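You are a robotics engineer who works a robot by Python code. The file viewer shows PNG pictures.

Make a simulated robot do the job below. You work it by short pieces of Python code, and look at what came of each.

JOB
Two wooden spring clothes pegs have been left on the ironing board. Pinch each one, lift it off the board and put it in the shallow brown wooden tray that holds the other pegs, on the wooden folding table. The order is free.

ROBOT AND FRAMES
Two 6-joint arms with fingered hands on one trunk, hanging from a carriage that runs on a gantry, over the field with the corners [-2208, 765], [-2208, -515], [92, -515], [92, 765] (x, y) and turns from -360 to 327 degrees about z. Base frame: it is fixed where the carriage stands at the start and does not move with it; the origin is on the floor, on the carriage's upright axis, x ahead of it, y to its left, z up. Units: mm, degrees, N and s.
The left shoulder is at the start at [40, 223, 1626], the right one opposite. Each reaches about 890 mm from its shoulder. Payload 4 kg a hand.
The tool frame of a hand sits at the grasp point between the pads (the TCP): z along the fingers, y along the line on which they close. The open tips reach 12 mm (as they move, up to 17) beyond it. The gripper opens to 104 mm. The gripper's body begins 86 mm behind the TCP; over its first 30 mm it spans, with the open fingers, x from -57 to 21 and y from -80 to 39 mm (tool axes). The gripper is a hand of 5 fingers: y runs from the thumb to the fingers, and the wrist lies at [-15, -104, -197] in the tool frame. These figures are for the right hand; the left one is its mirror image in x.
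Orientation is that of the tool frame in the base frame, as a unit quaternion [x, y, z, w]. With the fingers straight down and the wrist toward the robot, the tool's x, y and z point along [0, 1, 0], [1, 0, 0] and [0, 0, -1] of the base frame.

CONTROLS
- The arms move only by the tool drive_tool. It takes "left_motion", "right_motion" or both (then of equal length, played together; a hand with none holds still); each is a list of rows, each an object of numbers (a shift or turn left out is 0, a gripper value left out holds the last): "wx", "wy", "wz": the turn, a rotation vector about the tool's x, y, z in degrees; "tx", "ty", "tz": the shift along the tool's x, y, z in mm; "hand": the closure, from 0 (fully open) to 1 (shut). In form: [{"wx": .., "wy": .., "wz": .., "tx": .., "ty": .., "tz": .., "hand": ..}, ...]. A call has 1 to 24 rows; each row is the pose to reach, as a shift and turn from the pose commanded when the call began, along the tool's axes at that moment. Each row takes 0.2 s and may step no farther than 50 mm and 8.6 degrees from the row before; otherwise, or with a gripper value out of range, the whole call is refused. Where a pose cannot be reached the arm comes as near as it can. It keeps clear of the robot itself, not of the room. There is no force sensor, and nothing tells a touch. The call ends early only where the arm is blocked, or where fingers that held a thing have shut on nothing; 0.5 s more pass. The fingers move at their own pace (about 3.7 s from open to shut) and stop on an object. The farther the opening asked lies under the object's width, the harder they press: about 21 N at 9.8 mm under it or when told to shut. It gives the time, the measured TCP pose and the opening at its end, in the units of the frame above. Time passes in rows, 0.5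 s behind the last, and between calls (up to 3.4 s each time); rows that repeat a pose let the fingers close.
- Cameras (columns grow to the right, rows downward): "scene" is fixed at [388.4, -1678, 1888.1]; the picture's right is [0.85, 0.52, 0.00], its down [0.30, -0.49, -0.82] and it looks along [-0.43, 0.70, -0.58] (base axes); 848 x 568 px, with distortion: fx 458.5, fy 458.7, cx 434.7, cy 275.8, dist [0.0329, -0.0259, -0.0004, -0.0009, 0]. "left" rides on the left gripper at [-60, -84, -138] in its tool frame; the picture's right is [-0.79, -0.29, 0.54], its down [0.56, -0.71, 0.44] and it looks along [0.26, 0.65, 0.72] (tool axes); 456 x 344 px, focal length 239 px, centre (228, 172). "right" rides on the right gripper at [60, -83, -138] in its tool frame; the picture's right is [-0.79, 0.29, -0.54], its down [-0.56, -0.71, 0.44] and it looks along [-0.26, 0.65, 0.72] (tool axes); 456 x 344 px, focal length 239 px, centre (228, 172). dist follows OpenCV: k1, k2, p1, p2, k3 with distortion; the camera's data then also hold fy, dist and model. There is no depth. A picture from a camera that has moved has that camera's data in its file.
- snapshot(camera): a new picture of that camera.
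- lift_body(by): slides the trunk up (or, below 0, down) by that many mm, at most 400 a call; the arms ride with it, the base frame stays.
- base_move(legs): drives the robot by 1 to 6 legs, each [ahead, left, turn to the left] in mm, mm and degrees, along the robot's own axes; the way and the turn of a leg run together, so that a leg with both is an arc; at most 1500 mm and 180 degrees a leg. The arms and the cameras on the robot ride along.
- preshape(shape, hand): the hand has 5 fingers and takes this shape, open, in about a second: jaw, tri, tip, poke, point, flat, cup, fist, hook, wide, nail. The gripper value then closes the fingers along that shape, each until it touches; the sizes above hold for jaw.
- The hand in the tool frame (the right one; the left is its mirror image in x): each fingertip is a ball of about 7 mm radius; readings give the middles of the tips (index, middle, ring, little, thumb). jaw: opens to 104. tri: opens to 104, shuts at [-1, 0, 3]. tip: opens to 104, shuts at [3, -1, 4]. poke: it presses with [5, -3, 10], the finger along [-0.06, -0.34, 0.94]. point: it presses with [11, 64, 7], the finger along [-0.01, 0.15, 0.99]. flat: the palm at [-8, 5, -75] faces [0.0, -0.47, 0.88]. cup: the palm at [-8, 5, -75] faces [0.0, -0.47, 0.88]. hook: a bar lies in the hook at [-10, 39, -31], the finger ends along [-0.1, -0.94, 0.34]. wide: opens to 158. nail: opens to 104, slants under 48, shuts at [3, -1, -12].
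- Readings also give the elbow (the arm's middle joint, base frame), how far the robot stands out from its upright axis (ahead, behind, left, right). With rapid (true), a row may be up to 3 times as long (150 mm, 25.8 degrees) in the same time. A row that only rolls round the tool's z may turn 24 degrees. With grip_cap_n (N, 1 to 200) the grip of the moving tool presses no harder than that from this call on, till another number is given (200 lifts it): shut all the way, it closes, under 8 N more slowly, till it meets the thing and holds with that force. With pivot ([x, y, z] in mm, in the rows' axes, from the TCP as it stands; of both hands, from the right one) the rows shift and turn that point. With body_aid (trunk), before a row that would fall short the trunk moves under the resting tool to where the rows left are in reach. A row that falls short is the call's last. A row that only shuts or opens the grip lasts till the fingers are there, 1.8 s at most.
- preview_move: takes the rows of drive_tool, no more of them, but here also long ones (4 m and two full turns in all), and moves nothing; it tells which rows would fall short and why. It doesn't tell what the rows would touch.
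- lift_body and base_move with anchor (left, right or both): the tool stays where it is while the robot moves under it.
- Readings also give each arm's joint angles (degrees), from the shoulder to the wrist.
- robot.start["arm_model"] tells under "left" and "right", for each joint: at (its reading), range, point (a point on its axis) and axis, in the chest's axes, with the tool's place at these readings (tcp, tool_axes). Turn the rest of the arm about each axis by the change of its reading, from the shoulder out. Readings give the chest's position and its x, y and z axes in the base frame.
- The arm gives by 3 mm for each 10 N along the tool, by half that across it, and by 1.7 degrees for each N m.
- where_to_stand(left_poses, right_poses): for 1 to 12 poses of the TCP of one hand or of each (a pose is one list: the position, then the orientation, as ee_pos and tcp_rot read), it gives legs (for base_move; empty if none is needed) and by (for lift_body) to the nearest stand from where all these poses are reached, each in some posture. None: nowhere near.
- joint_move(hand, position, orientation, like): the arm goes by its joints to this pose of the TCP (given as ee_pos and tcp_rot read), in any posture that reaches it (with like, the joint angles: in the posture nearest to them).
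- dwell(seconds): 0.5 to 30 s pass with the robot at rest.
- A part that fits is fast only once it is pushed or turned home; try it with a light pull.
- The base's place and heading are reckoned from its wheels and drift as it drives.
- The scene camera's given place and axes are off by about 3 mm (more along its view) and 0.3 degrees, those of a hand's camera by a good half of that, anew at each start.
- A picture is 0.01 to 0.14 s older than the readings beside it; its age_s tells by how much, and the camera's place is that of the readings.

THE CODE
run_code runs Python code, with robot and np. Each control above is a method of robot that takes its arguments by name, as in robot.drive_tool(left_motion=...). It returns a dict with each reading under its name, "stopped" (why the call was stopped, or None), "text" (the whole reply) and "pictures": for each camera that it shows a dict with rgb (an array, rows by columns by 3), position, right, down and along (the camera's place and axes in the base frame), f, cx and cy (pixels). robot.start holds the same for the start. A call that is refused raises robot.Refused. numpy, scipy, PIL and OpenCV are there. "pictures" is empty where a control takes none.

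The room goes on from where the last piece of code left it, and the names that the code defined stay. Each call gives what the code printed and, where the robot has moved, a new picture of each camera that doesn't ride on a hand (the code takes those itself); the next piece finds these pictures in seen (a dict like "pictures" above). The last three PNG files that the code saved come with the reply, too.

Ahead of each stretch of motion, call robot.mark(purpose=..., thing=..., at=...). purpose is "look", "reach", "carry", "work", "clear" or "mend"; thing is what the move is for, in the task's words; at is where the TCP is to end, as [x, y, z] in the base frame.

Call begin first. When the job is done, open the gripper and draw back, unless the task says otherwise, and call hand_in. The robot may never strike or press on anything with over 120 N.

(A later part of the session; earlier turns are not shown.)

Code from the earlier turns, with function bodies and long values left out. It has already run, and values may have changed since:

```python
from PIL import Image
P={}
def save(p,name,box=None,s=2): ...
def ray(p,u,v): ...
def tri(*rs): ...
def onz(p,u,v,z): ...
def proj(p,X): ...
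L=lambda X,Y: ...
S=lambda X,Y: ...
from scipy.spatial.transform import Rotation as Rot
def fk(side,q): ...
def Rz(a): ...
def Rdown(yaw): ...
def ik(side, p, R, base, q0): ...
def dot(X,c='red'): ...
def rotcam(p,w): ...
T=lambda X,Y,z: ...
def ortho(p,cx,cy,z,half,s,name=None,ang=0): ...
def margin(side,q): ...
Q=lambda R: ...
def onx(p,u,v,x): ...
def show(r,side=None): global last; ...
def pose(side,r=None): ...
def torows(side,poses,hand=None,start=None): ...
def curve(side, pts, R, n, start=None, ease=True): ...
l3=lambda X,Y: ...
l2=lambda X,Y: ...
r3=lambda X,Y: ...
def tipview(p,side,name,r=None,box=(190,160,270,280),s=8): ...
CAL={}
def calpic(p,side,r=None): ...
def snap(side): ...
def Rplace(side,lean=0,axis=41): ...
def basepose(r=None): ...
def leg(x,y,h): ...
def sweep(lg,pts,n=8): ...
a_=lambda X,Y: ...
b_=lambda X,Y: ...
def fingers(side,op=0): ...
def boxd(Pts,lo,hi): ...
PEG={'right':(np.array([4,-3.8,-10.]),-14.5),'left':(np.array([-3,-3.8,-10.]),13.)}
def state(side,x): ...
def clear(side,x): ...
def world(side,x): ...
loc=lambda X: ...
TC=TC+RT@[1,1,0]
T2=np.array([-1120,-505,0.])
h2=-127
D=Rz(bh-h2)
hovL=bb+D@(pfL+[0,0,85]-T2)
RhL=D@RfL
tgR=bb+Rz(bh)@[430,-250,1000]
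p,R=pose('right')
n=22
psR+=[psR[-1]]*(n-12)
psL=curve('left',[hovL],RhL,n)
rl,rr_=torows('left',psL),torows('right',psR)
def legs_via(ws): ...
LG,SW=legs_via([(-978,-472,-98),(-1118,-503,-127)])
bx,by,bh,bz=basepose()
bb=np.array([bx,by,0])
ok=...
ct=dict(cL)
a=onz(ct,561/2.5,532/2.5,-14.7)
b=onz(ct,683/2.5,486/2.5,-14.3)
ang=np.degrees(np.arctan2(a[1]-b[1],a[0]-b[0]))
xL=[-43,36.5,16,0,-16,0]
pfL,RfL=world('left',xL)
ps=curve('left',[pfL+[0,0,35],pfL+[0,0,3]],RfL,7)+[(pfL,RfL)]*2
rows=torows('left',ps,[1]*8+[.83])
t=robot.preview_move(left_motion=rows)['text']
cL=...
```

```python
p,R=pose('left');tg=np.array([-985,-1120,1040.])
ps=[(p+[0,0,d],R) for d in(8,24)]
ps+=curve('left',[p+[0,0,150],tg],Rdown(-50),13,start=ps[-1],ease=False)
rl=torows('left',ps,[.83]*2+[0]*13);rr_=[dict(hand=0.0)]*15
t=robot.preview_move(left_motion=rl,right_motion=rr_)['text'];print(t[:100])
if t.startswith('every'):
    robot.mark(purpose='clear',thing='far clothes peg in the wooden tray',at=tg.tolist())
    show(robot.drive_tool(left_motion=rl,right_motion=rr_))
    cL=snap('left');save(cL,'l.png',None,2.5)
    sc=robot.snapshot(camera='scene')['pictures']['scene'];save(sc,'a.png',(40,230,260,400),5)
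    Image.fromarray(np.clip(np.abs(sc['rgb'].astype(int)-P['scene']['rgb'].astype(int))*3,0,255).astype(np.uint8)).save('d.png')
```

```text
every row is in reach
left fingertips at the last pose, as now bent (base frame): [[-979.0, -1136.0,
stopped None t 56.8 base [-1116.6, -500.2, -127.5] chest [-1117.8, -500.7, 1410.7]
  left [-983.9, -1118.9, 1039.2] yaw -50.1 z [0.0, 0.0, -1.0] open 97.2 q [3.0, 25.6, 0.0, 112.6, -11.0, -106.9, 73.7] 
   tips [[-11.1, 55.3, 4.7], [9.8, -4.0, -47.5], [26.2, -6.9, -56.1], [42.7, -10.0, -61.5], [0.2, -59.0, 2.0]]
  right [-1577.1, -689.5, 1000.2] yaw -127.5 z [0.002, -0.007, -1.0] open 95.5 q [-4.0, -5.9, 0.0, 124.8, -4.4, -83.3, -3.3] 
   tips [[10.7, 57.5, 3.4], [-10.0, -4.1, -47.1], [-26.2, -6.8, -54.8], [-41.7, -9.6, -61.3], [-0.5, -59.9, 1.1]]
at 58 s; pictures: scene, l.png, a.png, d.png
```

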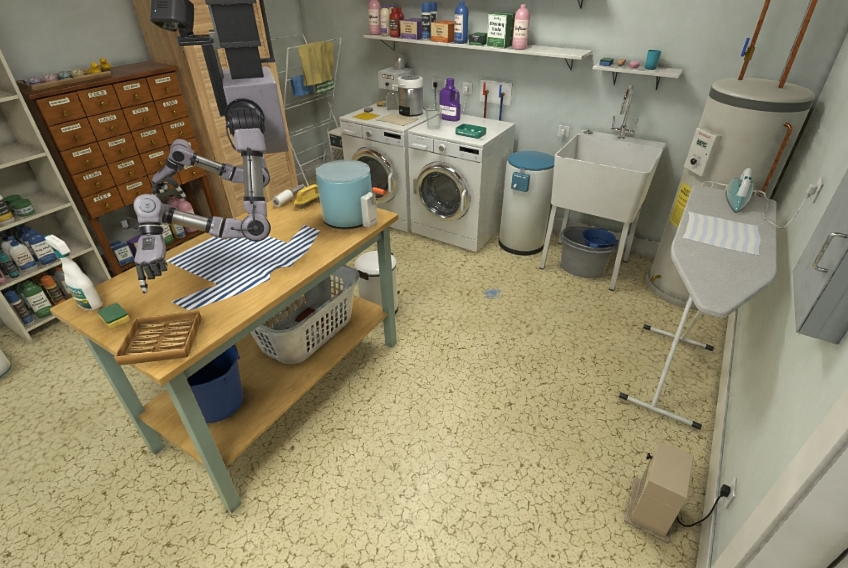

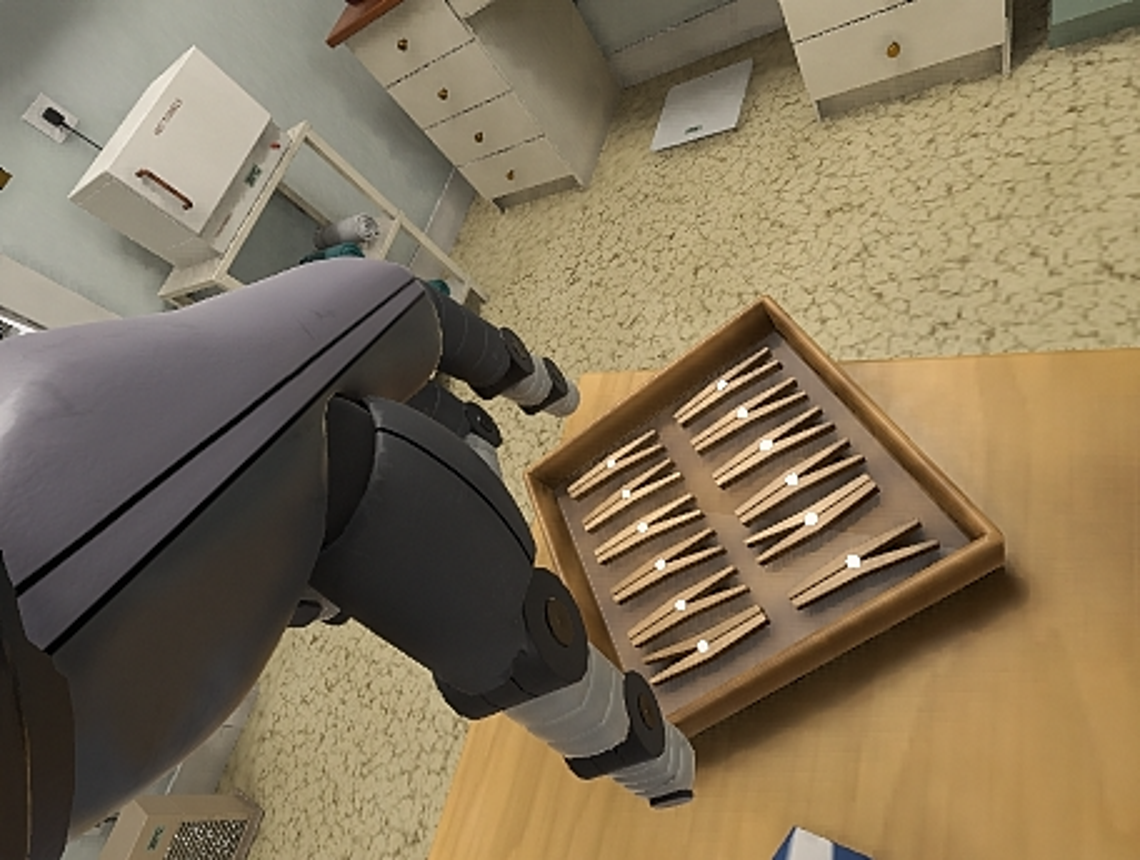

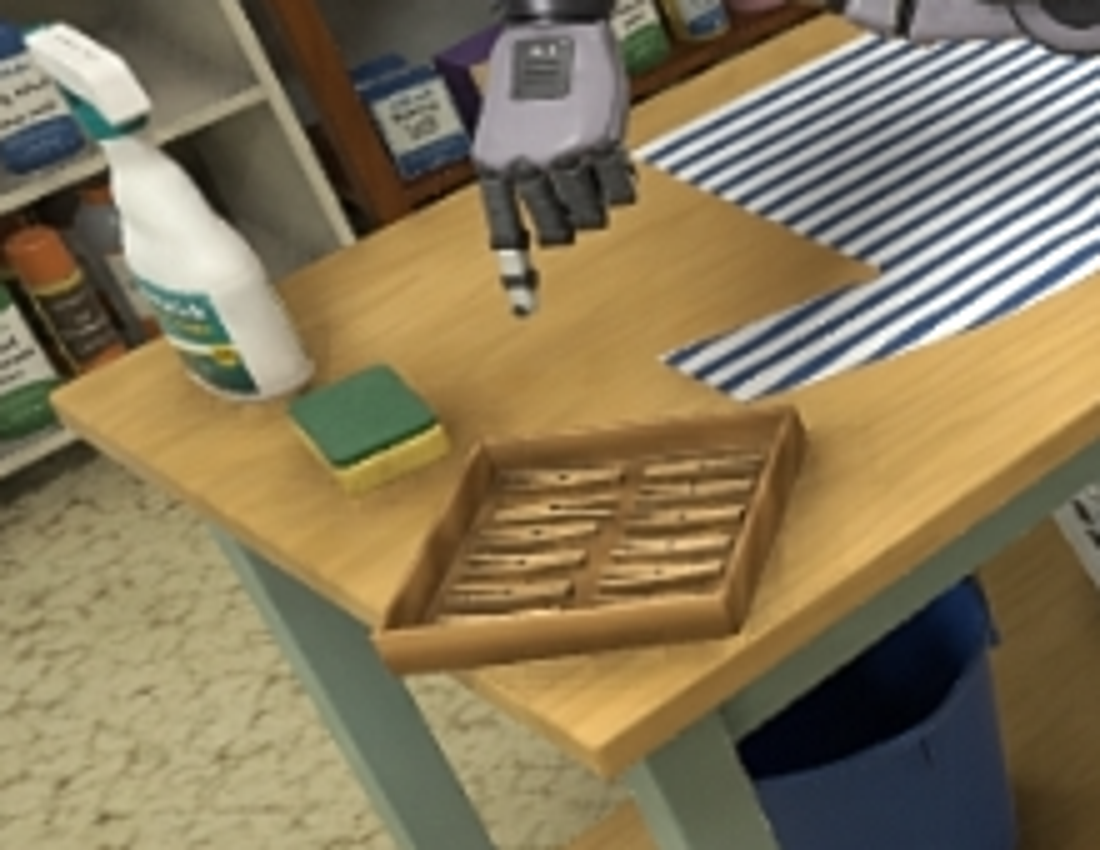

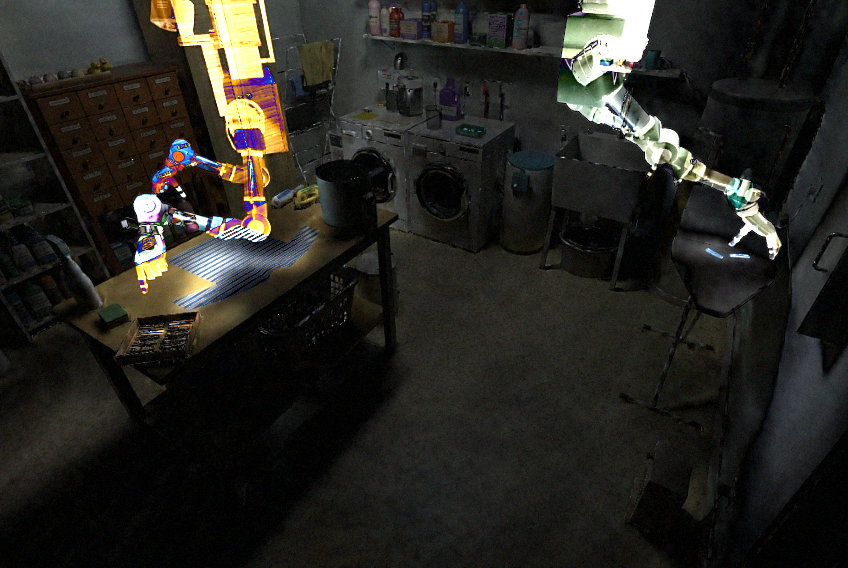

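Request:
hand_in()

```text
Handed in.
```

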